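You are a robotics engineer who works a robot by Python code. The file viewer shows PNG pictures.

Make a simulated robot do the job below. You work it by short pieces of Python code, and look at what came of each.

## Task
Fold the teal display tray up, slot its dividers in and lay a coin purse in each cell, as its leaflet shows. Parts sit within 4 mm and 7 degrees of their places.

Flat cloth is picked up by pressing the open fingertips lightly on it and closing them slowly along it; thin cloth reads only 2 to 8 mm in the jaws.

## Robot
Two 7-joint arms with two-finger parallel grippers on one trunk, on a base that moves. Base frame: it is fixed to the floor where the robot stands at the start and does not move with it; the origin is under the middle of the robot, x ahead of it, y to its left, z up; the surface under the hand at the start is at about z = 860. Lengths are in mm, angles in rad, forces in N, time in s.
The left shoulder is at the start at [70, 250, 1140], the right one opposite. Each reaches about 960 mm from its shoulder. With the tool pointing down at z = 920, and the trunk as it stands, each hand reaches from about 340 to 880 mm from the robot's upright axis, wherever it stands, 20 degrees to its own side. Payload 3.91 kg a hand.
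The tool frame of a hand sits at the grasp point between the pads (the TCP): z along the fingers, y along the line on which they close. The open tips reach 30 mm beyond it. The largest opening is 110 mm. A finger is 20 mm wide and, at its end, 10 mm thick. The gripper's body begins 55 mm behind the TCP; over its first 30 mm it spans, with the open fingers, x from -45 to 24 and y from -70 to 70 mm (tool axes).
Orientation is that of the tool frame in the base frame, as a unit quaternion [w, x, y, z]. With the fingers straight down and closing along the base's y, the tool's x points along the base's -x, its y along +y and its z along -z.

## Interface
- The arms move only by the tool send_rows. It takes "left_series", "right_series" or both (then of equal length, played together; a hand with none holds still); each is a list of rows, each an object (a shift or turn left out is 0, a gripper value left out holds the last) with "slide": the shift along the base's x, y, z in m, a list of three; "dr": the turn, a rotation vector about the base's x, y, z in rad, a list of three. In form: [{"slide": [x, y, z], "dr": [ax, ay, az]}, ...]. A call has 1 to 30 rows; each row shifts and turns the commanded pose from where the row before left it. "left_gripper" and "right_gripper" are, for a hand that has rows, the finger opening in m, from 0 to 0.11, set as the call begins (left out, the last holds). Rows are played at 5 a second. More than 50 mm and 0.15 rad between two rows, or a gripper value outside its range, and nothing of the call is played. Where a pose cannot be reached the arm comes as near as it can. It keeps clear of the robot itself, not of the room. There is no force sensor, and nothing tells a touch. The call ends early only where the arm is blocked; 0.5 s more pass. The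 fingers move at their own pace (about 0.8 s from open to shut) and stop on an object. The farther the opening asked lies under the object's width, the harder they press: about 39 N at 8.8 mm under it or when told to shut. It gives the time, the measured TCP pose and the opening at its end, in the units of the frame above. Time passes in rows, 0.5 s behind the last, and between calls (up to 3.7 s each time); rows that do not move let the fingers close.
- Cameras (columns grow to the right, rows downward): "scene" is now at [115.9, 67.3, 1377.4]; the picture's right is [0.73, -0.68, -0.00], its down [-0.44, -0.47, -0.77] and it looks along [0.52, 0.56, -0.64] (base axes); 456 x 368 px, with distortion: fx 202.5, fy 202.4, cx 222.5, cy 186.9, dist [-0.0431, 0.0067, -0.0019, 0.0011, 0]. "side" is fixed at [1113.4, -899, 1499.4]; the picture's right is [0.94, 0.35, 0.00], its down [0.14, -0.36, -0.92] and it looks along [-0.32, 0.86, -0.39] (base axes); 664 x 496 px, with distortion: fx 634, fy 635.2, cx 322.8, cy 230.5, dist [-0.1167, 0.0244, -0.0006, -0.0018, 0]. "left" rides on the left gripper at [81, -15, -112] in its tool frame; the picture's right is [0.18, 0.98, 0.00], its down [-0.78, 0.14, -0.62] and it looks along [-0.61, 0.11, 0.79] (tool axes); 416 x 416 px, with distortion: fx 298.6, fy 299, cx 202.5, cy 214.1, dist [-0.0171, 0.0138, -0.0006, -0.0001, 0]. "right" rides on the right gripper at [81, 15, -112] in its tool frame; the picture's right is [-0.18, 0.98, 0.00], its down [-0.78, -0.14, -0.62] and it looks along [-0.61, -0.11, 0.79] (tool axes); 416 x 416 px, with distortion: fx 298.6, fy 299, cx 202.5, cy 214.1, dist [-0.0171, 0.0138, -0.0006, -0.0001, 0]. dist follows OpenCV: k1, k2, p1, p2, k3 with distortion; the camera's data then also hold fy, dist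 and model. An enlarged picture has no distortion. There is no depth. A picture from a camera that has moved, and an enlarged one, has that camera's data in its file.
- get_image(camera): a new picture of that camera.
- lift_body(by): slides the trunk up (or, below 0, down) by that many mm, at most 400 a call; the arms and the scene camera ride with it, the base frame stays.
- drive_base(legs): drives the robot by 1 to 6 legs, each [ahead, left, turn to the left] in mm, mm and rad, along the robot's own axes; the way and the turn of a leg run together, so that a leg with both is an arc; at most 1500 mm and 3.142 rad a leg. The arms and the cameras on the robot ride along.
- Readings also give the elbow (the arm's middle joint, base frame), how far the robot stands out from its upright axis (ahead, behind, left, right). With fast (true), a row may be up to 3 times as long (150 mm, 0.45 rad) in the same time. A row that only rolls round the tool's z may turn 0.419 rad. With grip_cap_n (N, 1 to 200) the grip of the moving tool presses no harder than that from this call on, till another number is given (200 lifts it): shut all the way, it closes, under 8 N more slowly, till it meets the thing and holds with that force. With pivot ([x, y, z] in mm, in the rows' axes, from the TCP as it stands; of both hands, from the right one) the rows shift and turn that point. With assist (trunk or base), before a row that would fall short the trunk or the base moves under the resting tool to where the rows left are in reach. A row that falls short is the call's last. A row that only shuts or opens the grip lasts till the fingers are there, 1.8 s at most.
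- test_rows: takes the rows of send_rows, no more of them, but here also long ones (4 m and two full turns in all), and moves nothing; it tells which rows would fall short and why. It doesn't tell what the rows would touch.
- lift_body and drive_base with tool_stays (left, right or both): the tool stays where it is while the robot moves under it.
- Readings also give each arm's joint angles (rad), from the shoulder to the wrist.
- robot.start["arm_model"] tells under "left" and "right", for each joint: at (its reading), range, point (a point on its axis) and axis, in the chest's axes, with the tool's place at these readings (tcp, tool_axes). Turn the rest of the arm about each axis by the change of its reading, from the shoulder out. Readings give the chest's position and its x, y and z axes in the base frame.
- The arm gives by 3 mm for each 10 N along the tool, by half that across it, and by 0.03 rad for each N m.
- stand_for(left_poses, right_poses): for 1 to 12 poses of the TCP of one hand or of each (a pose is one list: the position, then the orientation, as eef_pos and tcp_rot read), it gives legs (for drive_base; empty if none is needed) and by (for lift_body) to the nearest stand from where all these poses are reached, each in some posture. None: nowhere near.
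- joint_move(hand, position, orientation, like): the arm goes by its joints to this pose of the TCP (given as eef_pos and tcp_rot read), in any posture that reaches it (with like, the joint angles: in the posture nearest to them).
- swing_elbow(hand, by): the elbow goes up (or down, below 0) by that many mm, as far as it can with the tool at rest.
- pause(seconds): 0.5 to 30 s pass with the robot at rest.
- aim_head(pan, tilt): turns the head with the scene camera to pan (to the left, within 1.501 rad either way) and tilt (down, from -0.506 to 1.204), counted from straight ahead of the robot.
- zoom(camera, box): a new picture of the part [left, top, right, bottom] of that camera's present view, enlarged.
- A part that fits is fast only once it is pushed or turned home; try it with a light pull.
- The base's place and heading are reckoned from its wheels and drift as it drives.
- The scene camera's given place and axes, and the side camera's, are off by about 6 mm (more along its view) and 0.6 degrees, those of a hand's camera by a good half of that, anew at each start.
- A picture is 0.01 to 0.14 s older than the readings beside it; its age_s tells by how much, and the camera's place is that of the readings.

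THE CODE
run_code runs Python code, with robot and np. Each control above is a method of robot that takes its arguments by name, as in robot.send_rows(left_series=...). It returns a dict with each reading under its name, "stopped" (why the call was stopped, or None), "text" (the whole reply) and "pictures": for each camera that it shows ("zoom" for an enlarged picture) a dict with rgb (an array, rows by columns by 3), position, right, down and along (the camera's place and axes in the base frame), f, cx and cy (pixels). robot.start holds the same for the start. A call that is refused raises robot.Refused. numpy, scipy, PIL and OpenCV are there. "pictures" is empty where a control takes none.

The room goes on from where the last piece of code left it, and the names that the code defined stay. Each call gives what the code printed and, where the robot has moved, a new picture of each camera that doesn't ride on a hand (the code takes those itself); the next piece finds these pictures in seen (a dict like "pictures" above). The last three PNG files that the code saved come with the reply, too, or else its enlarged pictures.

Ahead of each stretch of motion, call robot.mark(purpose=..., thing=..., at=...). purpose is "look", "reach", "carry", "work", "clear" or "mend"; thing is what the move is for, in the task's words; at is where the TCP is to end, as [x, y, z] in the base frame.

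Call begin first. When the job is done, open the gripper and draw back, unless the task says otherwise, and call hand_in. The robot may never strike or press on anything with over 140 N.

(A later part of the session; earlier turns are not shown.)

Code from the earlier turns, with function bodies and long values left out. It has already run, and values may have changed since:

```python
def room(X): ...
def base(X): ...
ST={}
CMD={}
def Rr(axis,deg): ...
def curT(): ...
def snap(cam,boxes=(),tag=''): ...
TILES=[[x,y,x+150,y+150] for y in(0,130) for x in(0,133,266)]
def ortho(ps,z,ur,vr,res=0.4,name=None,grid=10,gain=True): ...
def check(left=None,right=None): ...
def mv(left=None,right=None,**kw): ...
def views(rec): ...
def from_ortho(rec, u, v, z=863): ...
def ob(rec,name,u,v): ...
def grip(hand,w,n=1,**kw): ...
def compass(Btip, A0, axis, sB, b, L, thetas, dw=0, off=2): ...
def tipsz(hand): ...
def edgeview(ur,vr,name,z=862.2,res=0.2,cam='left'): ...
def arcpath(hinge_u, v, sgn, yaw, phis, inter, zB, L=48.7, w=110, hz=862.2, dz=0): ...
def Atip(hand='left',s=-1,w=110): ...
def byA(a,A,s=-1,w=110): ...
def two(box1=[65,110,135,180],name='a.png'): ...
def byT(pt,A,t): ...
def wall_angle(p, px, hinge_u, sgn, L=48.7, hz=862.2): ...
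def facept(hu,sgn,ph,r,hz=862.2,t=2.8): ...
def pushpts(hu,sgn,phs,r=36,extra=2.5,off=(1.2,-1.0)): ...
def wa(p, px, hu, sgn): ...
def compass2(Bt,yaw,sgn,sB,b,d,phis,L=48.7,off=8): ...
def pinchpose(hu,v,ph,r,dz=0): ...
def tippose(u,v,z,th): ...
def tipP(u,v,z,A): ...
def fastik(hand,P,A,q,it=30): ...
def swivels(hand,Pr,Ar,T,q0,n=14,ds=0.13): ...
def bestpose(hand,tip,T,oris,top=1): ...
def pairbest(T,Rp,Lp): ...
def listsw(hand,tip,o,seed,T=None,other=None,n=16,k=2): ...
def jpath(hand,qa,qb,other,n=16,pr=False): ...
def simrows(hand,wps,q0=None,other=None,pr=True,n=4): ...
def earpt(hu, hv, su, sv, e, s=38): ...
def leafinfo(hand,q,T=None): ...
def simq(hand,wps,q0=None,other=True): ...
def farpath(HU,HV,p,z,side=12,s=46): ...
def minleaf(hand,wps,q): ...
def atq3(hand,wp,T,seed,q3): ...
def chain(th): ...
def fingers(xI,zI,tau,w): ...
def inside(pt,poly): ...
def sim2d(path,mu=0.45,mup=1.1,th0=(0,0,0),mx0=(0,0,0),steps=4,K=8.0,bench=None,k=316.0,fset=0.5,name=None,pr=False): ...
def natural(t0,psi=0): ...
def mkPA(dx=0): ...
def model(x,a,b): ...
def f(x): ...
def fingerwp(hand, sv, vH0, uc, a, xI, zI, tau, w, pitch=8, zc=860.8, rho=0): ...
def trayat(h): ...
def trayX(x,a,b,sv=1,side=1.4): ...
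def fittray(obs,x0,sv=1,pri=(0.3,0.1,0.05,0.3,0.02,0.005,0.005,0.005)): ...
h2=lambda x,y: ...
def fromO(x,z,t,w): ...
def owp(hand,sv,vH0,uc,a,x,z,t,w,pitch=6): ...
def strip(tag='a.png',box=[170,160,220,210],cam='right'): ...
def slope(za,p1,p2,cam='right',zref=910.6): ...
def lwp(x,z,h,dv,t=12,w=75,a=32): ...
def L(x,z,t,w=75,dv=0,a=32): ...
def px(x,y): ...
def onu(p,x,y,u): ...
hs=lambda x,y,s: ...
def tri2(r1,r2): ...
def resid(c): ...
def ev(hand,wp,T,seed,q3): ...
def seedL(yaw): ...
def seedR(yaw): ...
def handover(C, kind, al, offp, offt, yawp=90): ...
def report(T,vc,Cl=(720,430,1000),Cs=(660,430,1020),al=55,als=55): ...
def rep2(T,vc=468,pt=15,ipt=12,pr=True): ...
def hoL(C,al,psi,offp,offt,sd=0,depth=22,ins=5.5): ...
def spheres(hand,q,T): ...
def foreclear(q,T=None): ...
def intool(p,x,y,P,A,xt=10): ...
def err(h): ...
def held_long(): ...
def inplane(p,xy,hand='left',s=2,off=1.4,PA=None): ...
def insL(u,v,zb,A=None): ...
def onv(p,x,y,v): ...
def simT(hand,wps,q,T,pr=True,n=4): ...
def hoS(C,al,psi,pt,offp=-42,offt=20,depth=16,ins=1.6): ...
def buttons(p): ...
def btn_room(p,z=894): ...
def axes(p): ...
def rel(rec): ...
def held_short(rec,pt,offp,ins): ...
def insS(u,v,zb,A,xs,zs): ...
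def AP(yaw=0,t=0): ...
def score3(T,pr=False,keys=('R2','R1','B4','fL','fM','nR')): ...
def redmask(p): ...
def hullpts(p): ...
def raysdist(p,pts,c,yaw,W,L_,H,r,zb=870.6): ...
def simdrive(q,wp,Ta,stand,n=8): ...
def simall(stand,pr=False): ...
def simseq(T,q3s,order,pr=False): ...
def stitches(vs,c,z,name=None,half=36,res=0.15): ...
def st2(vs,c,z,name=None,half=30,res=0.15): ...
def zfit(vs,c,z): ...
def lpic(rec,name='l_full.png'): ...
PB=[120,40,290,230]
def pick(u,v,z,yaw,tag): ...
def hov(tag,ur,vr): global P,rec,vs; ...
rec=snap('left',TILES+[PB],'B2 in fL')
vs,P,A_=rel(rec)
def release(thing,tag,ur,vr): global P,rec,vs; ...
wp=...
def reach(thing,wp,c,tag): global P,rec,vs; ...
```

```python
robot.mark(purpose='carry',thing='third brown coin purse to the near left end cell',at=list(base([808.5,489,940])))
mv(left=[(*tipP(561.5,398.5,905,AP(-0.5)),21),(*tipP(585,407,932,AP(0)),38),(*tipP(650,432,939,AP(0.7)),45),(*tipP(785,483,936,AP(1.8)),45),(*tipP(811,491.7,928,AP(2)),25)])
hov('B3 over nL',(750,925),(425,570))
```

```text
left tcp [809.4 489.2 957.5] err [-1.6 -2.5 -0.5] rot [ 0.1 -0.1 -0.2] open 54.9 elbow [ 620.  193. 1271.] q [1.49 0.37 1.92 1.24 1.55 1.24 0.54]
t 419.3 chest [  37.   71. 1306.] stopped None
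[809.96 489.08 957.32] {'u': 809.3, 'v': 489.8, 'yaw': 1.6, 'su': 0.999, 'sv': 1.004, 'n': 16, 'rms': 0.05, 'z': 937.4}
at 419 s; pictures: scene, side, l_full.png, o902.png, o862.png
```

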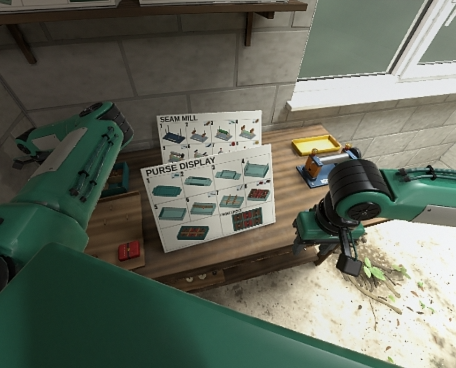

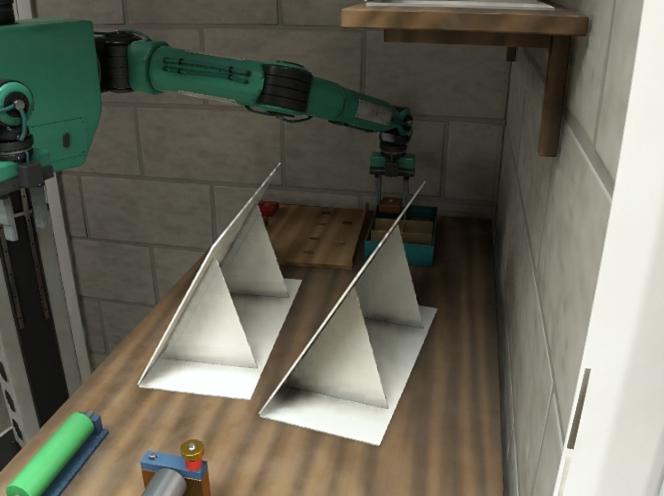

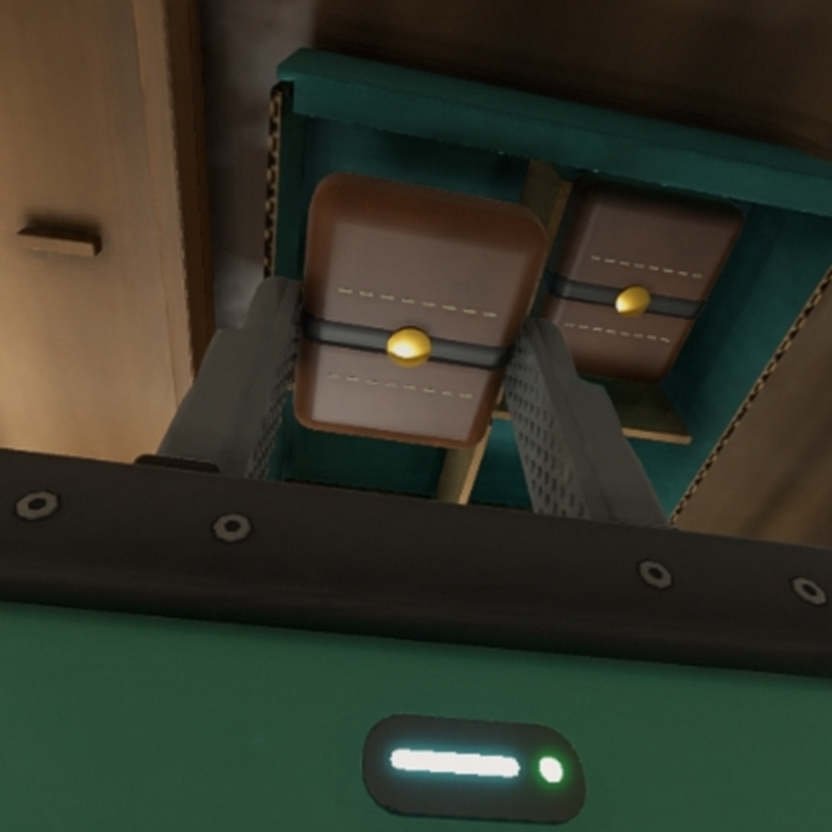

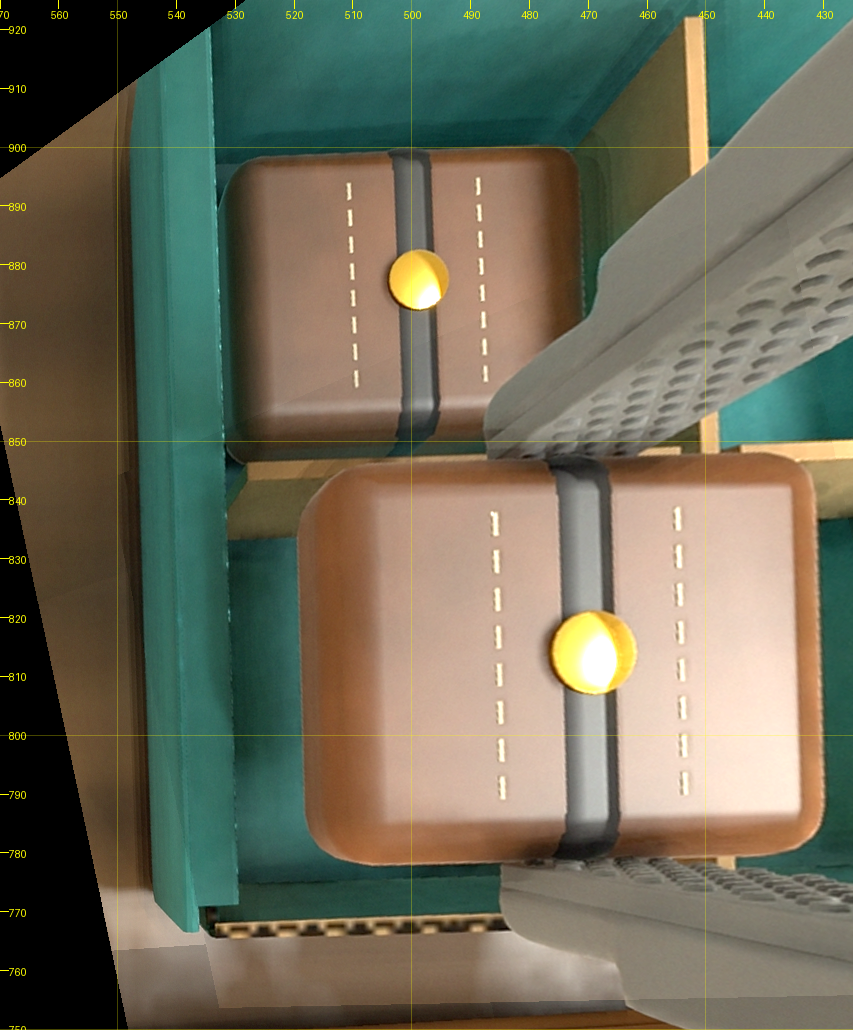

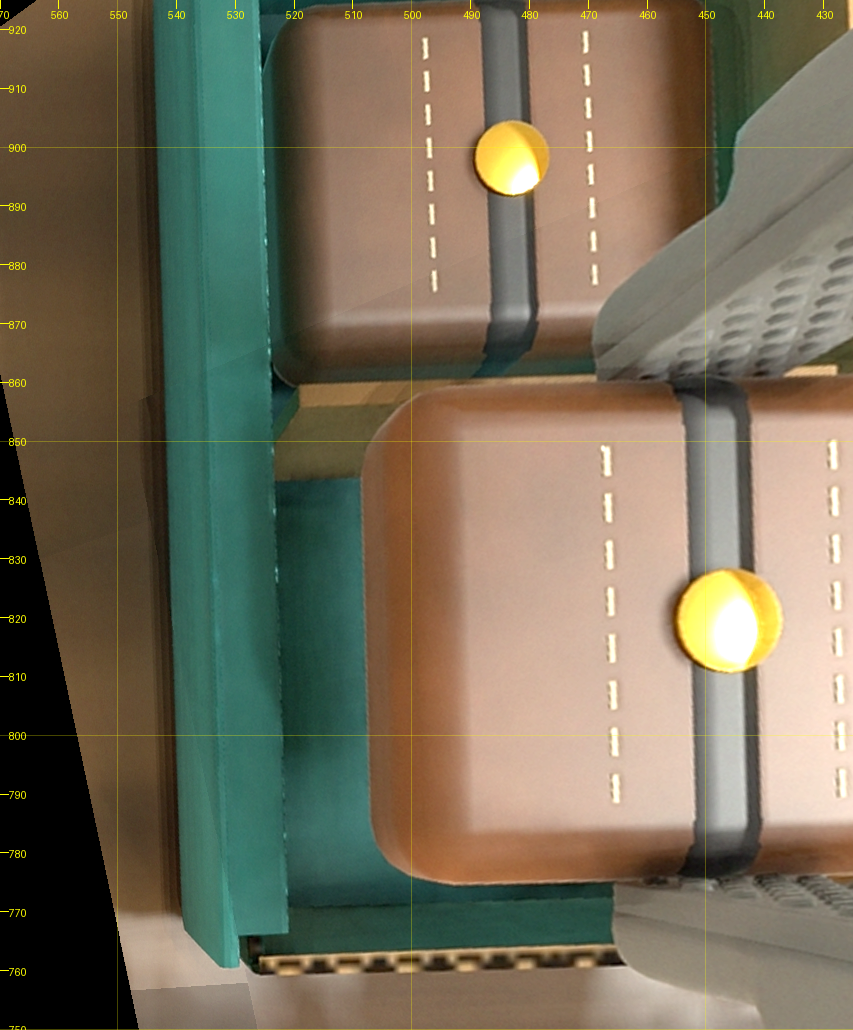

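```python
if mv(left=[tipP(810.2,491.7,910.5,AP(2.3))],step=10):
    rec=snap('left',[PB],'B3 in nL'); vs,P,A_=rel(rec); s=zfit(vs,room(P)[:2],room(P)[2]-20.3); print(room(P),s)
    if abs(s['u']-808.6)<2 and abs(s['v']-489.8)<2 and room(P)[2]>939.0:
        release('third brown coin purse','B3 released',(750,925),(425,570))
        print('fL',zfit(vs[:1]+[vs[3],vs[6]],(885,492),884))
wp=[(*tipP(808,490,922,AP(2.3)),12),(*tipP(775,480,934,AP(2.6)),36),(*tipP(535,410,930,AP(5)),45),(*tipP(475,393.5,916,AP(5.4)),32)]
check(left=[w[:2] for w in wp]+[tipP(475,393.5,884,AP(5.4))])
```

```text
left tcp [808.5 488.9 939.8] err [-1.7 -2.8 -0.7] rot [0.1 0.1 0.1] open 54.9 elbow [ 617.  201. 1254.] q [1.46 0.37 1.94 1.22 1.56 1.22 0.55]
t 420.2 chest [  37.   71. 1306.] stopped None
[808.08 489.18 940.05] {'u': 807.4, 'v': 489.9, 'yaw': 2.2, 'su': 0.998, 'sv': 1.004, 'n': 16, 'rms': 0.06, 'z': 920.1}
left tcp [809.  488.9 939.3] err [-1.2 -2.8 -1.2] rot [0.1 0.1 0.1] open 68.2 elbow [ 617.  197. 1261.] q [1.46 0.38 1.94 1.22 1.56 1.22 0.56]
t 420.7 chest [  37.   71. 1306.] stopped None
[809.4  489.06 939.77] {'u': 808.5, 'v': 488.6, 'yaw': 2.0, 'su': 0.997, 'sv': 1.003, 'n': 16, 'rms': 0.05, 'z': 884.0}
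fL {'u': 886.4, 'v': 492.9, 'yaw': 2.4, 'su': 0.999, 'sv': 1.003, 'n': 15, 'rms': 0.04, 'z': 883.6}
left q_end [ 1.48  0.06  2.23  2.29  2.1   1.17 -0.28] {'side': 14}
arm-arm 260
at 421 s; pictures: scene, side, l_full.png, o902.png
```

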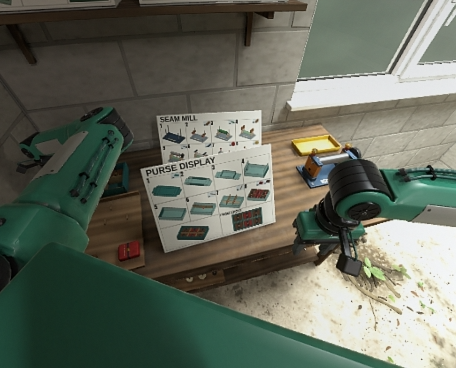

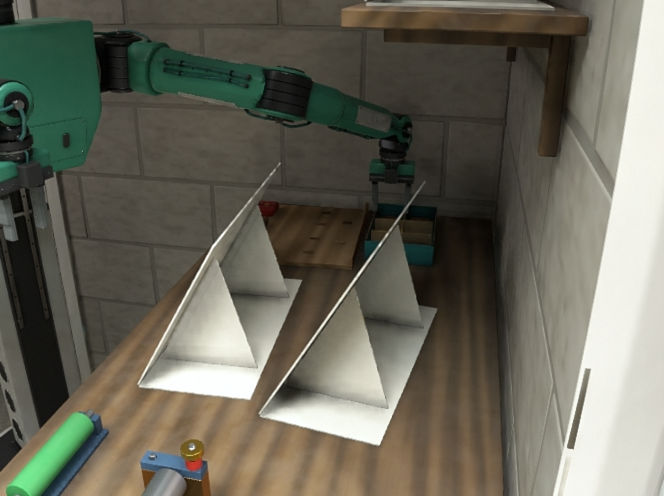

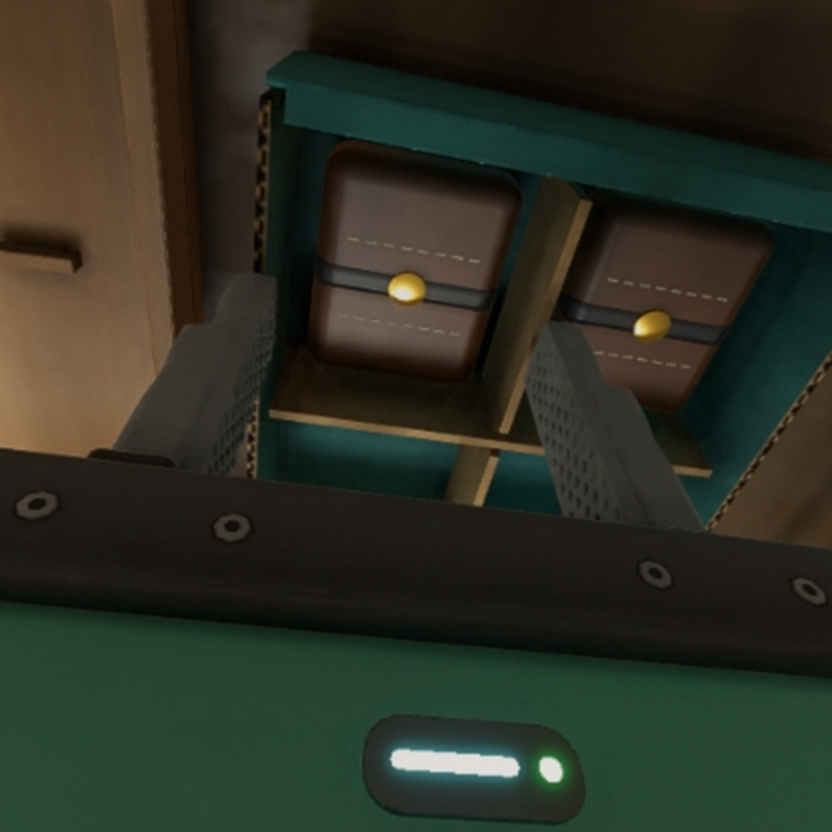

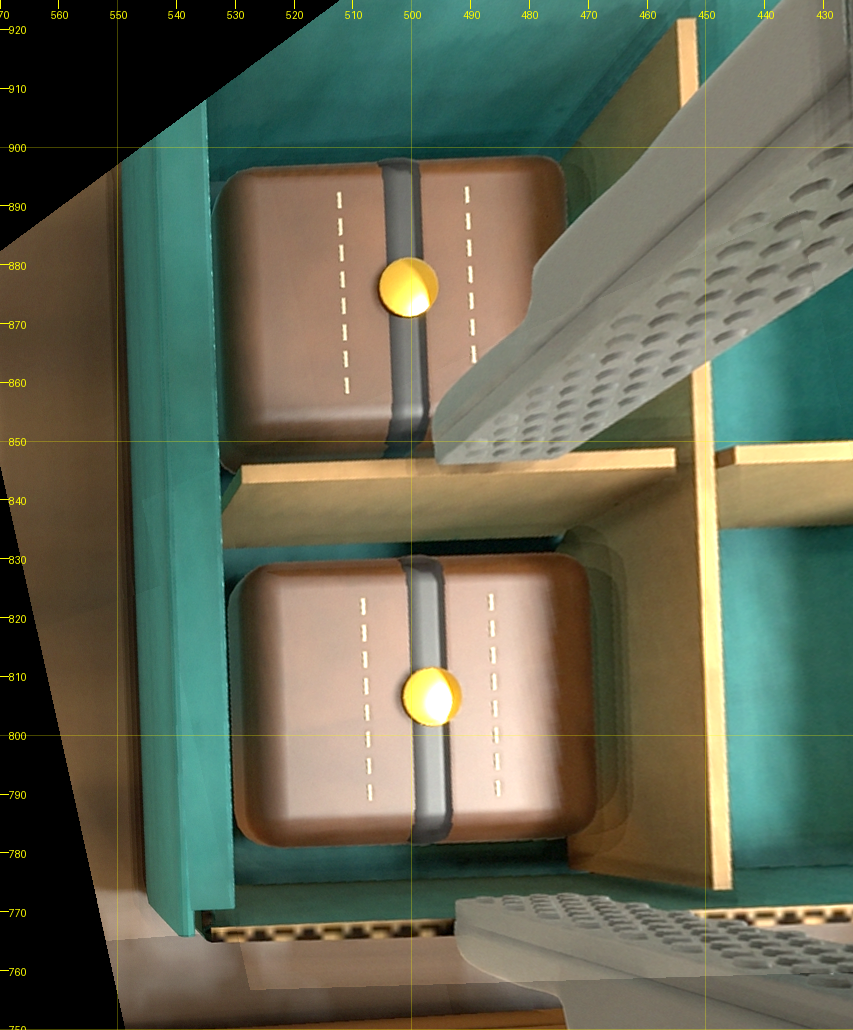

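```python
reach('fourth brown coin purse',wp,(473.6,391.3),'B4 hover')
print(leafinfo('left',np.array(ST['left_joint angles']),curT()))
try: print('R1',zfit(vs[:1]+vs[1:4],(469,502),893))
except Exception as e: print(e)
```

```text
left tcp [473.3 391.6 945.4] err [-1.7 -1.9 -0.6] rot [ 0.4 -0.4 -0. ] open 68.2 elbow [ 579.   69. 1274.] q [ 1.52  0.04  2.16  2.36  2.05  1.21 -0.29]
t 424.0 chest [  36.   70. 1306.] stopped None
[473.89 391.17 945.75] {'u': 475.6, 'v': 391.6, 'yaw': 5.6, 'su': 0.999, 'sv': 1.002, 'n': 16, 'rms': 0.05, 'z': 892.9}
delta [  1.71   0.43 -52.85] -> cmd tip 477.3074666540896 393.42863627010655 884.4474858559843
L1 88(3) L2 293(3)
R1 None
at 424 s; pictures: scene, side, l_full.png
```

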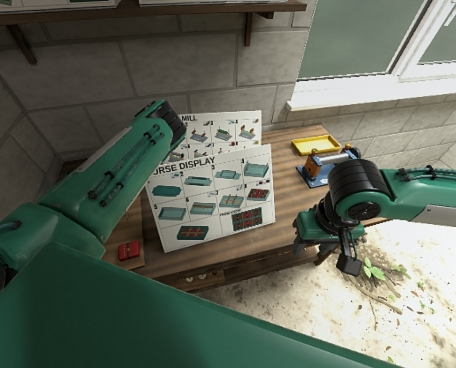

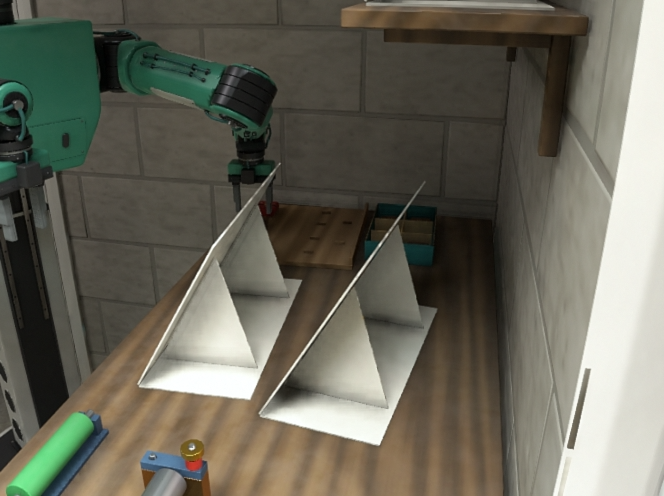

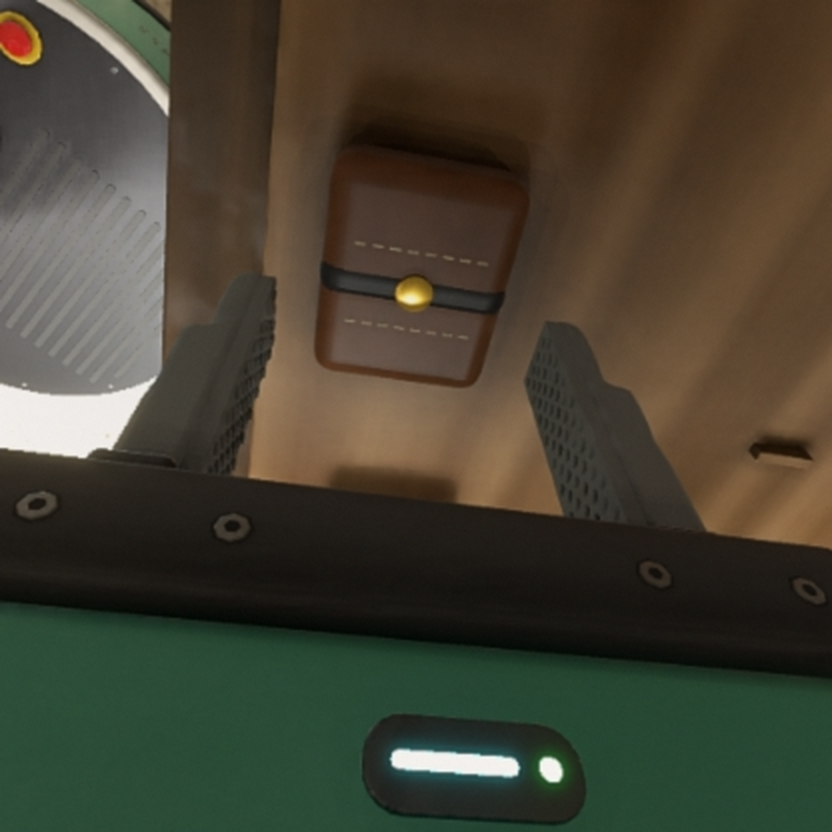

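```python
r_=pick(476.8,393.4,884.7,5.6,'B4')
wp=[(*tipP(477,393.4,905,AP(5.6)),21),(*tipP(502,388,932,AP(5.3)),38),(*tipP(570,376,939,AP(4.5)),45),(*tipP(788,337,936,AP(2.3)),45),(*tipP(815.8,332.5,928,AP(2)),25)]
check(left=[w[:2] for w in wp])
if 54<ST['left_opening']<56:
    robot.mark(purpose='carry',thing='fourth brown coin purse to the near right end cell',at=list(base([814,330,940])))
    mv(left=wp)
    hov('B4 over nR',(755,930),(270,415))
```

```text
left tcp [475.5 392.4 912.8] err [-1.3 -1.  -1.9] rot [ 0.3 -0.3 -0.1] open 68.2 elbow [ 578.   69. 1252.] q [ 1.46  0.05  2.22  2.3   2.12  1.19 -0.28]
t 424.9 chest [  36.   70. 1306.] stopped None
left tcp [475.6 392.5 912.7] err [-1.2 -0.9 -2. ] rot [-0.  -0.3 -0.1] open 55.3 elbow [ 576.   72. 1252.] q [ 1.46  0.05  2.22  2.3   2.12  1.19 -0.28]
t 425.4 chest [  36.   70. 1306.] stopped None
[475.77 391.93 912.9 ] {'u': 475.3, 'v': 391.8, 'yaw': 5.6, 'su': 0.997, 'sv': 1.004, 'n': 14, 'rms': 0.07, 'z': 893.0} rel [ -0.47  -0.13 -19.9 ]
left q_end [1.55 0.08 1.98 1.38 1.51 1.17 0.71] {}
arm-arm 245
left tcp [814.8 329.1 957.7] err [-1.  -3.4 -0.3] rot [-0.  -0.2  0.3] open 55.3 elbow [ 583.   74. 1284.] q [1.55 0.06 1.96 1.41 1.54 1.18 0.7 ]
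t 428.6 chest [  36.   71. 1305.] stopped None
[814.97 328.86 957.4 ] {'u': 814.4, 'v': 328.7, 'yaw': 2.5, 'su': 0.999, 'sv': 1.003, 'n': 16, 'rms': 0.07, 'z': 937.3}
at 429 s; pictures: scene, side, l_full.png, o902.png, o862.png
```

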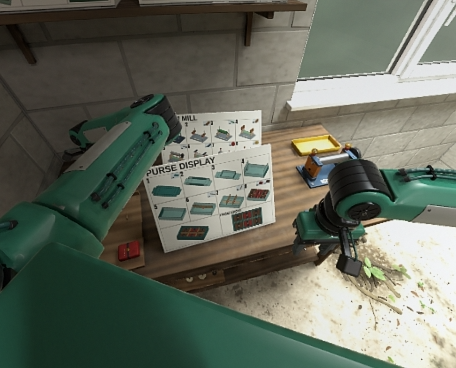

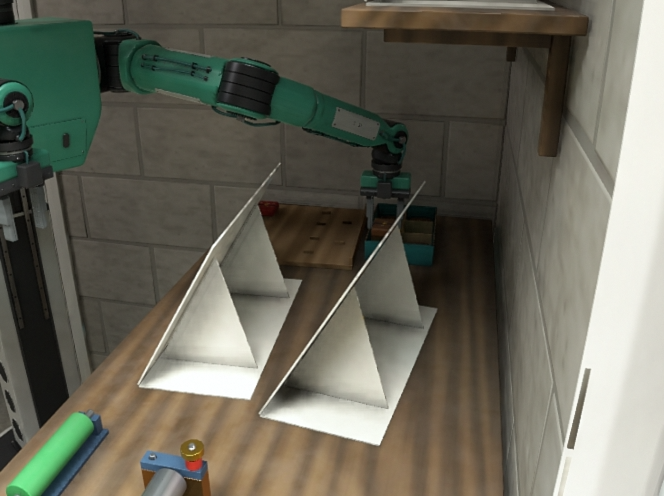

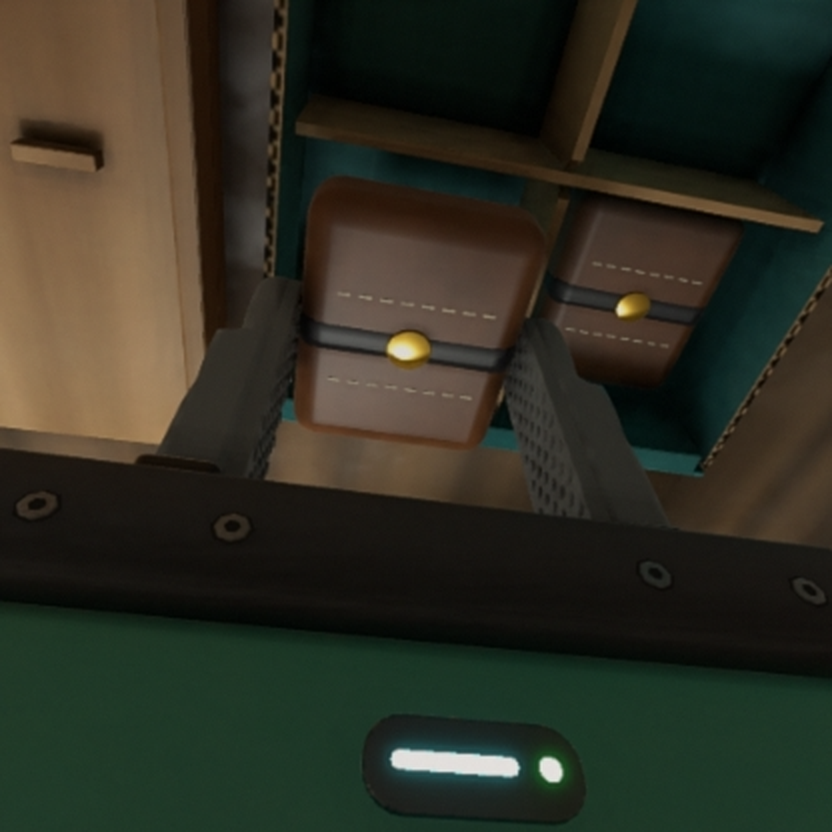

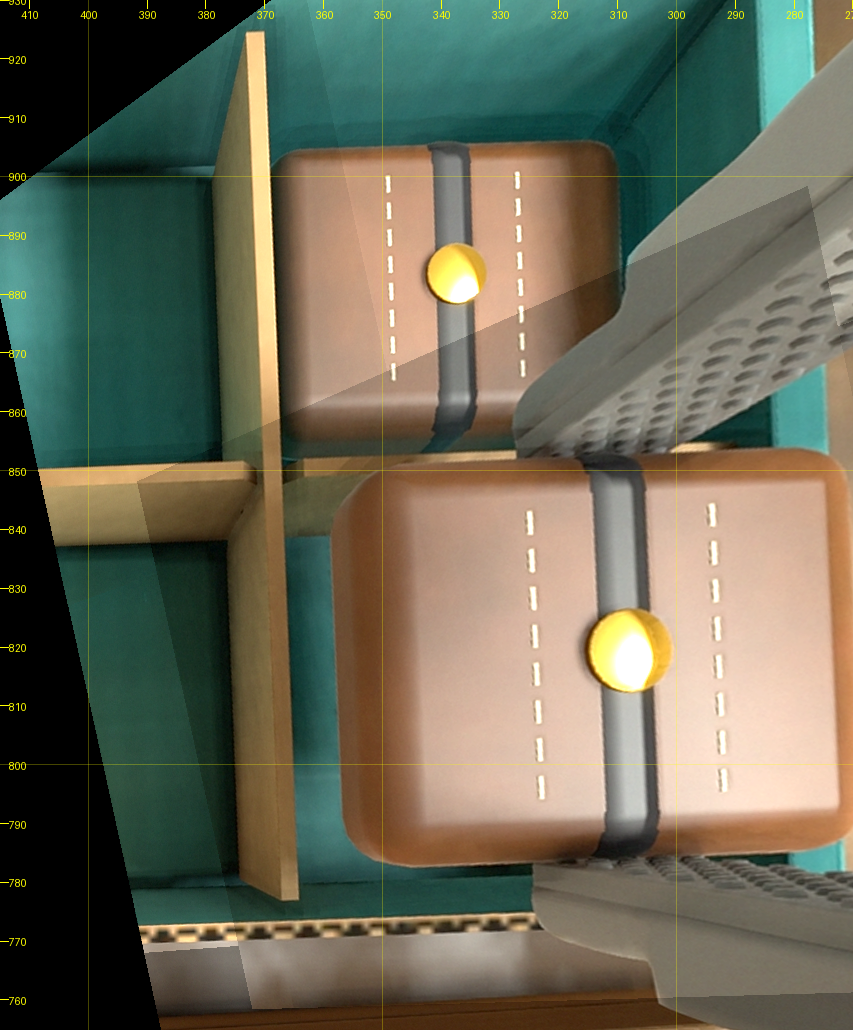

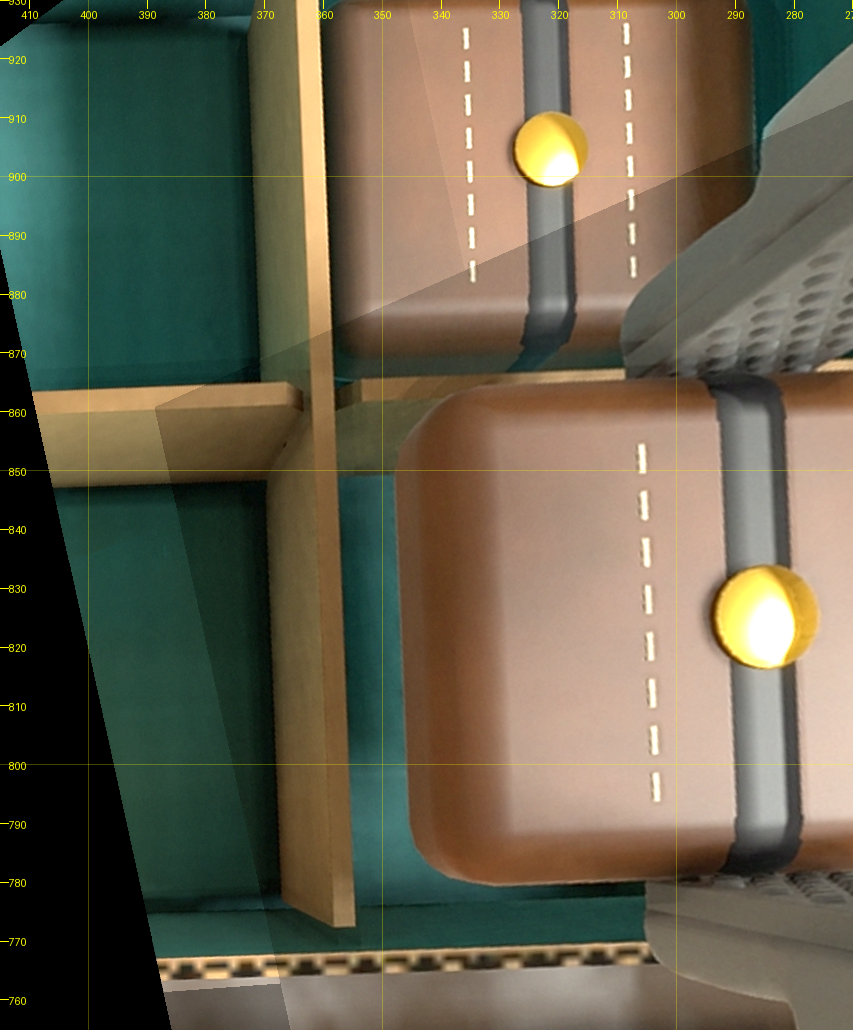

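```python
if mv(left=[tipP(815.3,332.4,910.7,AP(1.8))],step=10):
    rec=snap('left',TILES+[PB],'B4 in nR'); vs,P,A_=rel(rec); s=zfit(vs[:1]+vs[-1:],room(P)[:2],room(P)[2]-20.3); print(room(P),s)
    print('fR',zfit(vs[:1]+[vs[3],vs[6]],(891,332),884))
    if abs(s['u']-813.8)<2 and abs(s['v']-328)<2 and room(P)[2]>939.0:
        release('fourth brown coin purse','B4 released',(755,930),(270,415))
        print('fR',zfit(vs[:1]+[vs[3],vs[6]],(891,332),884))
```

```text
left tcp [815.7 329.4 939. ] err [ 0.4 -3.  -1.7] rot [ 0.2 -0.2  0.1] open 55.3 elbow [ 585.   76. 1279.] q [1.52 0.07 1.98 1.39 1.55 1.16 0.69]
t 429.5 chest [  36.   71. 1305.] stopped None
[815.18 329.12 939.51] {'u': 814.6, 'v': 329.0, 'yaw': 2.1, 'su': 0.995, 'sv': 1.002, 'n': 16, 'rms': 0.08, 'z': 919.5}
fR {'u': 893.4, 'v': 331.7, 'yaw': 1.7, 'su': 0.997, 'sv': 1.003, 'n': 16, 'rms': 0.04, 'z': 882.1}
left tcp [815.6 330.4 941.6] err [ 0.3 -2.   0.9] rot [ 0.2 -0.  -0. ] open 68.2 elbow [ 585.   76. 1279.] q [1.52 0.07 1.98 1.39 1.55 1.16 0.7 ]
t 430.0 chest [  36.   71. 1305.] stopped None
[815.37 329.88 941.22] {'u': 814.3, 'v': 329.5, 'yaw': 1.9, 'su': 1.0, 'sv': 1.002, 'n': 16, 'rms': 0.05, 'z': 884.0}
fR {'u': 893.7, 'v': 332.4, 'yaw': 1.6, 'su': 0.999, 'sv': 1.003, 'n': 15, 'rms': 0.05, 'z': 883.6}
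at 430 s; pictures: scene, side, l_full.png, o902.png
```

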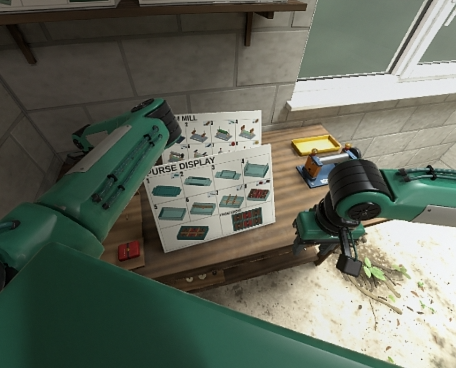

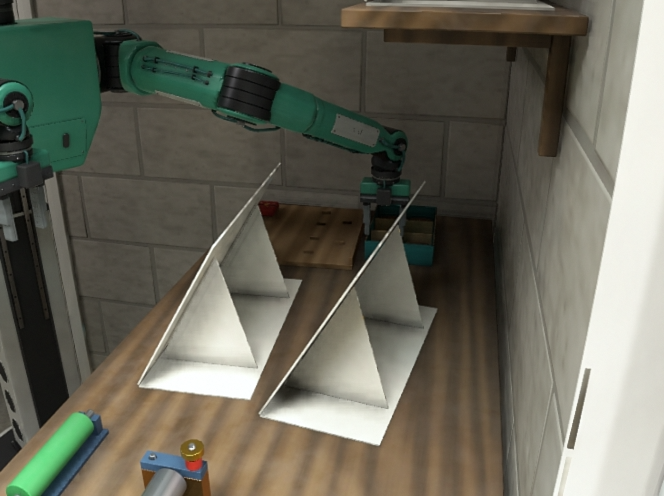

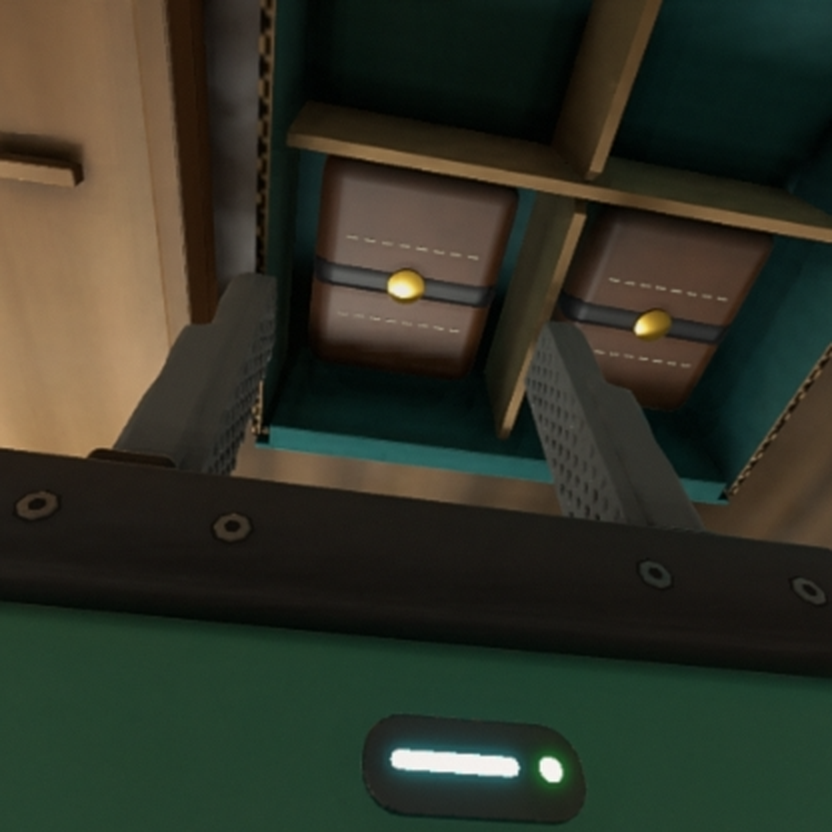

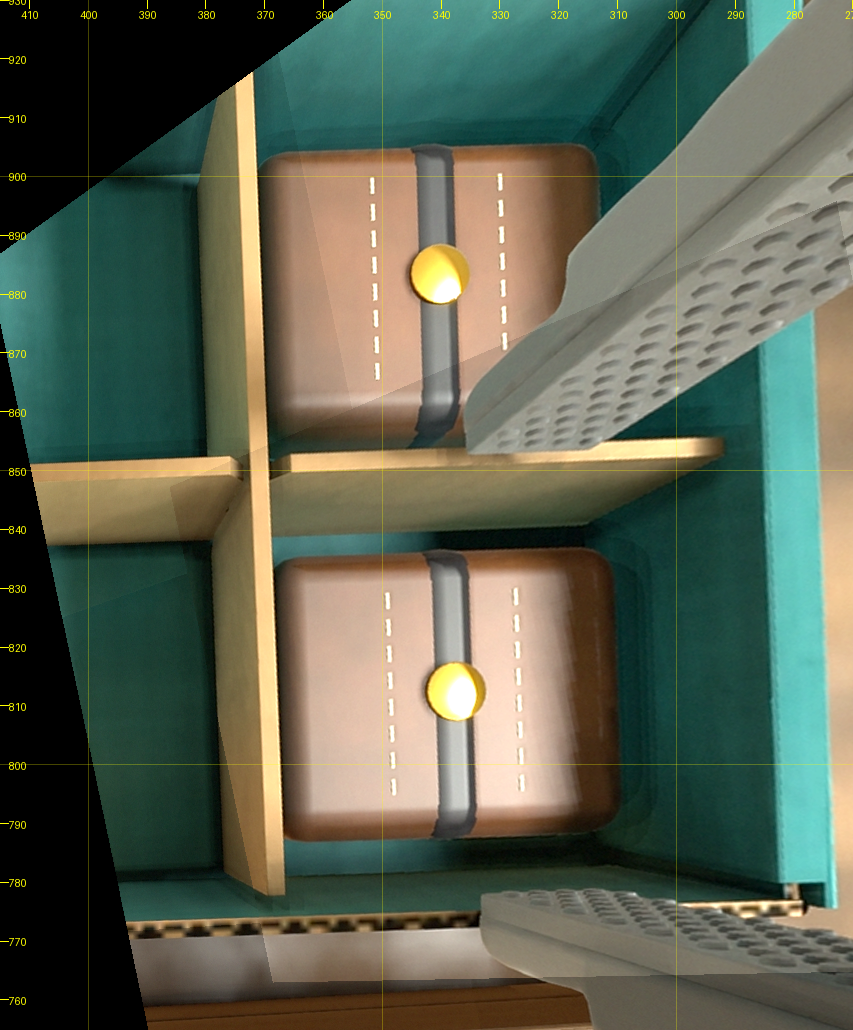

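```python
wp=[(*tipP(813,333,922,AP(1.8)),12),(*tipP(780,348,934,AP(2)),38),(*tipP(530,466,930,AP(2)),45),(*tipP(471,494,916,AP(2)),32)]
check(left=[w[:2] for w in wp]+[tipP(471,496,884,AP(2))])
reach('first red coin purse',wp,(469,502),'R1 hover')
```

```text
left q_end [ 1.44  0.35  2.16  2.14  1.99  1.2  -0.45] {'side': 8}
arm-arm 262
left tcp [470.6 492.7 945.8] err [-0.4 -1.3 -0.2] rot [-0.  -0.2 -0.2] open 68.2 elbow [ 615.  176. 1259.] q [ 1.49  0.33  2.06  2.21  1.93  1.26 -0.46]
t 433.1 chest [  36.   73. 1298.] stopped None
[470.64 492.29 945.7 ] {'u': 468.4, 'v': 503.0, 'yaw': 2.5, 'su': 0.998, 'sv': 1.002, 'n': 16, 'rms': 0.05, 'z': 893.5}
delta [ -2.24  10.71 -52.2 ] -> cmd tip 469.3588787249241 504.20707787525356 885.1013499209107
at 433 s; pictures: scene, side, l_full.png
```

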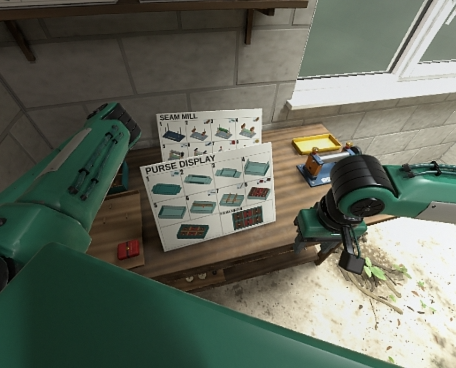

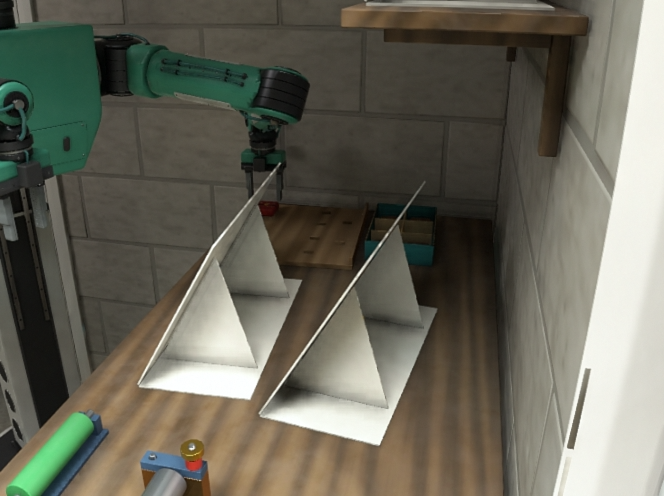

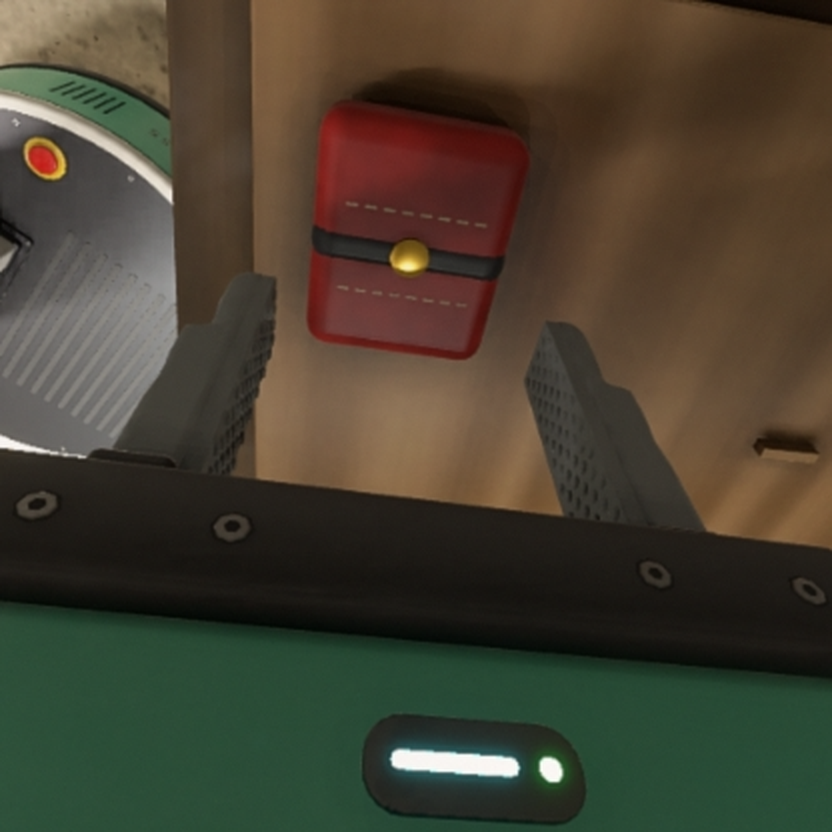

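```python
print(AP(0,4).round(3))
def AT(yaw,t): return Rr([0,0,1],yaw)@Rr([1,0,0],t)@AP(0,0)
print(AT(0,4).round(3))
check(left=[tipP(469.2,504,885,AT(2.5,4))])
check(left=[tipP(469.2,504,885,AT(2.5,4)),tipP(470,502,935,AT(2.5,4)),tipP(889,413,930,AT(2,4)),tipP(889,413,910,AT(2,4))])
```

```text
[[-0.    1.    0.  ]
 [ 1.    0.    0.07]
 [ 0.07  0.   -1.  ]]
[[-0.    1.    0.  ]
 [ 1.    0.    0.07]
 [ 0.07  0.   -1.  ]]
left q_end [ 1.43  0.31  2.14  2.17  2.03  1.17 -0.44] {'side': 10, 'leaf': 42}
arm-arm 314
left q_end [1.44 0.32 1.91 0.95 1.44 1.21 0.9 ] {'side': 10, 'leaf': 42}
arm-arm 289
at 433 s; pictures: none, as the robot has not moved
```

```python
def pick(u,v,z,yaw,tag,t=0):
    A=AP(yaw,t)
    if not mv(left=[tipP(u,v,z,A)],step=16): return
    grip('left',50.5,1)
    rec=snap('left',[PB],tag+' held'); vs,P,A_=rel(rec); s=zfit(vs,room(P)[:2],room(P)[2]-21.7)
    print(room(P),s,'rel',np.array([s['u'],s['v'],s['z']])-room(P)); lpic(rec); return rec
r_=pick(469.2,503.3,885.0,2.5,'R1',4)
```

```text
left tcp [468.4 498.2 913.2] err [-0.9 -3.  -1.7] rot [-0.  -0.1 -0.1] open 68.2 elbow [ 613.  172. 1236.] q [ 1.42  0.31  2.14  2.18  2.04  1.18 -0.45]
t 434.0 chest [  36.   72. 1298.] stopped None
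left tcp [468.1 498.4 913.7] err [-1.2 -2.8 -1.2] rot [-0.  -0.1 -0.1] open 54.9 elbow [ 614.  171. 1230.] q [ 1.42  0.31  2.14  2.18  2.04  1.18 -0.45]
t 434.5 chest [  36.   72. 1298.] stopped None
[468.94 498.15 913.83] {'u': 468.1, 'v': 502.8, 'yaw': 2.7, 'su': 0.998, 'sv': 1.004, 'n': 16, 'rms': 0.06, 'z': 892.9} rel [ -0.84   4.65 -20.93]
at 435 s; pictures: scene, side, l_full.png
```

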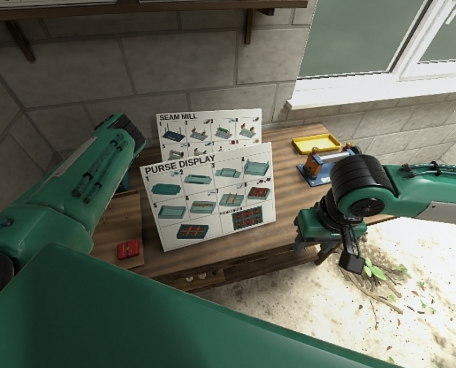

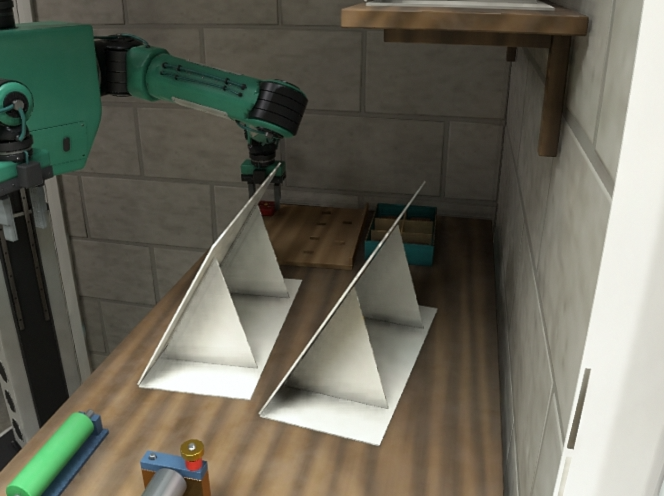

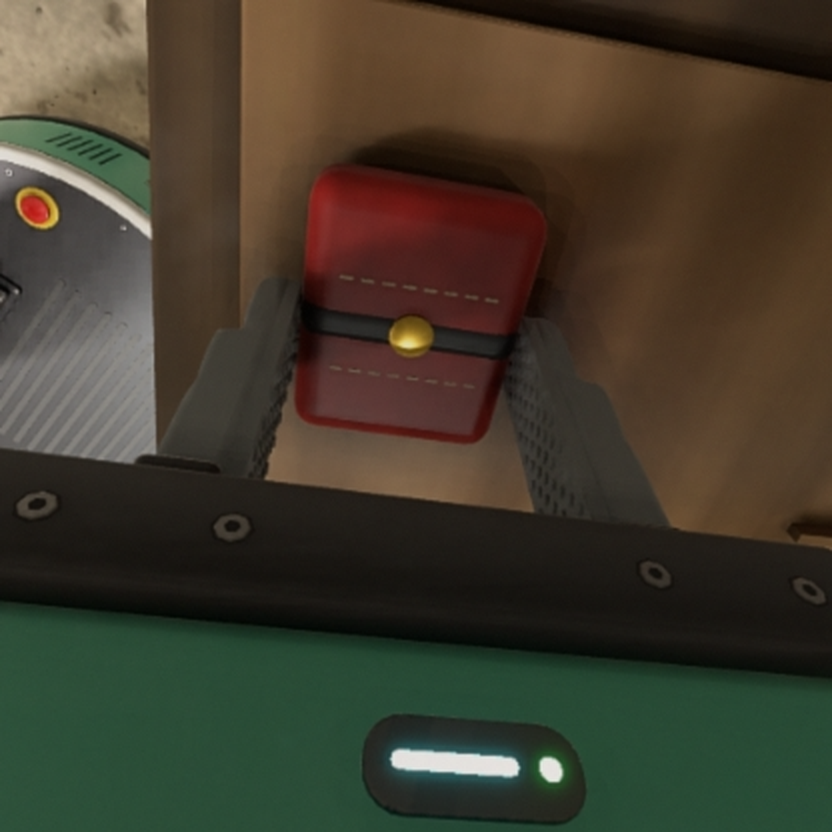

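```python
wp=[(*tipP(469.7,502.5,905,AP(2.5,4)),21),(*tipP(495,496,932,AP(2.5,4)),38),(*tipP(565,481,939,AP(2.4,4)),45),(*tipP(862,418,936,AP(2,4)),45),(*tipP(890.5,412.5,928,AP(1.8,4)),25)]
check(left=[w[:2] for w in wp])
robot.mark(purpose='carry',thing='first red coin purse to the far middle cell',at=list(base([888.5,408,940])))
mv(left=wp)
hov('R1 over fM',(770,945),(345,490))
```

```text
left q_end [1.46 0.31 1.88 0.97 1.45 1.24 0.89] {'side': 12, 'leaf': 43}
arm-arm 287
left tcp [889.5 409.3 957.8] err [-1.1 -1.1 -0.1] rot [-0.1 -0.   0.2] open 54.9 elbow [ 610.  168. 1252.] q [1.46 0.3  1.87 1.   1.47 1.25 0.87]
t 437.7 chest [  36.   71. 1298.] stopped None
[889.61 408.18 958.04] {'u': 888.8, 'v': 412.8, 'yaw': 2.4, 'su': 0.999, 'sv': 1.003, 'n': 16, 'rms': 0.06, 'z': 937.0}
at 438 s; pictures: scene, side, l_full.png, o902.png, o862.png
```

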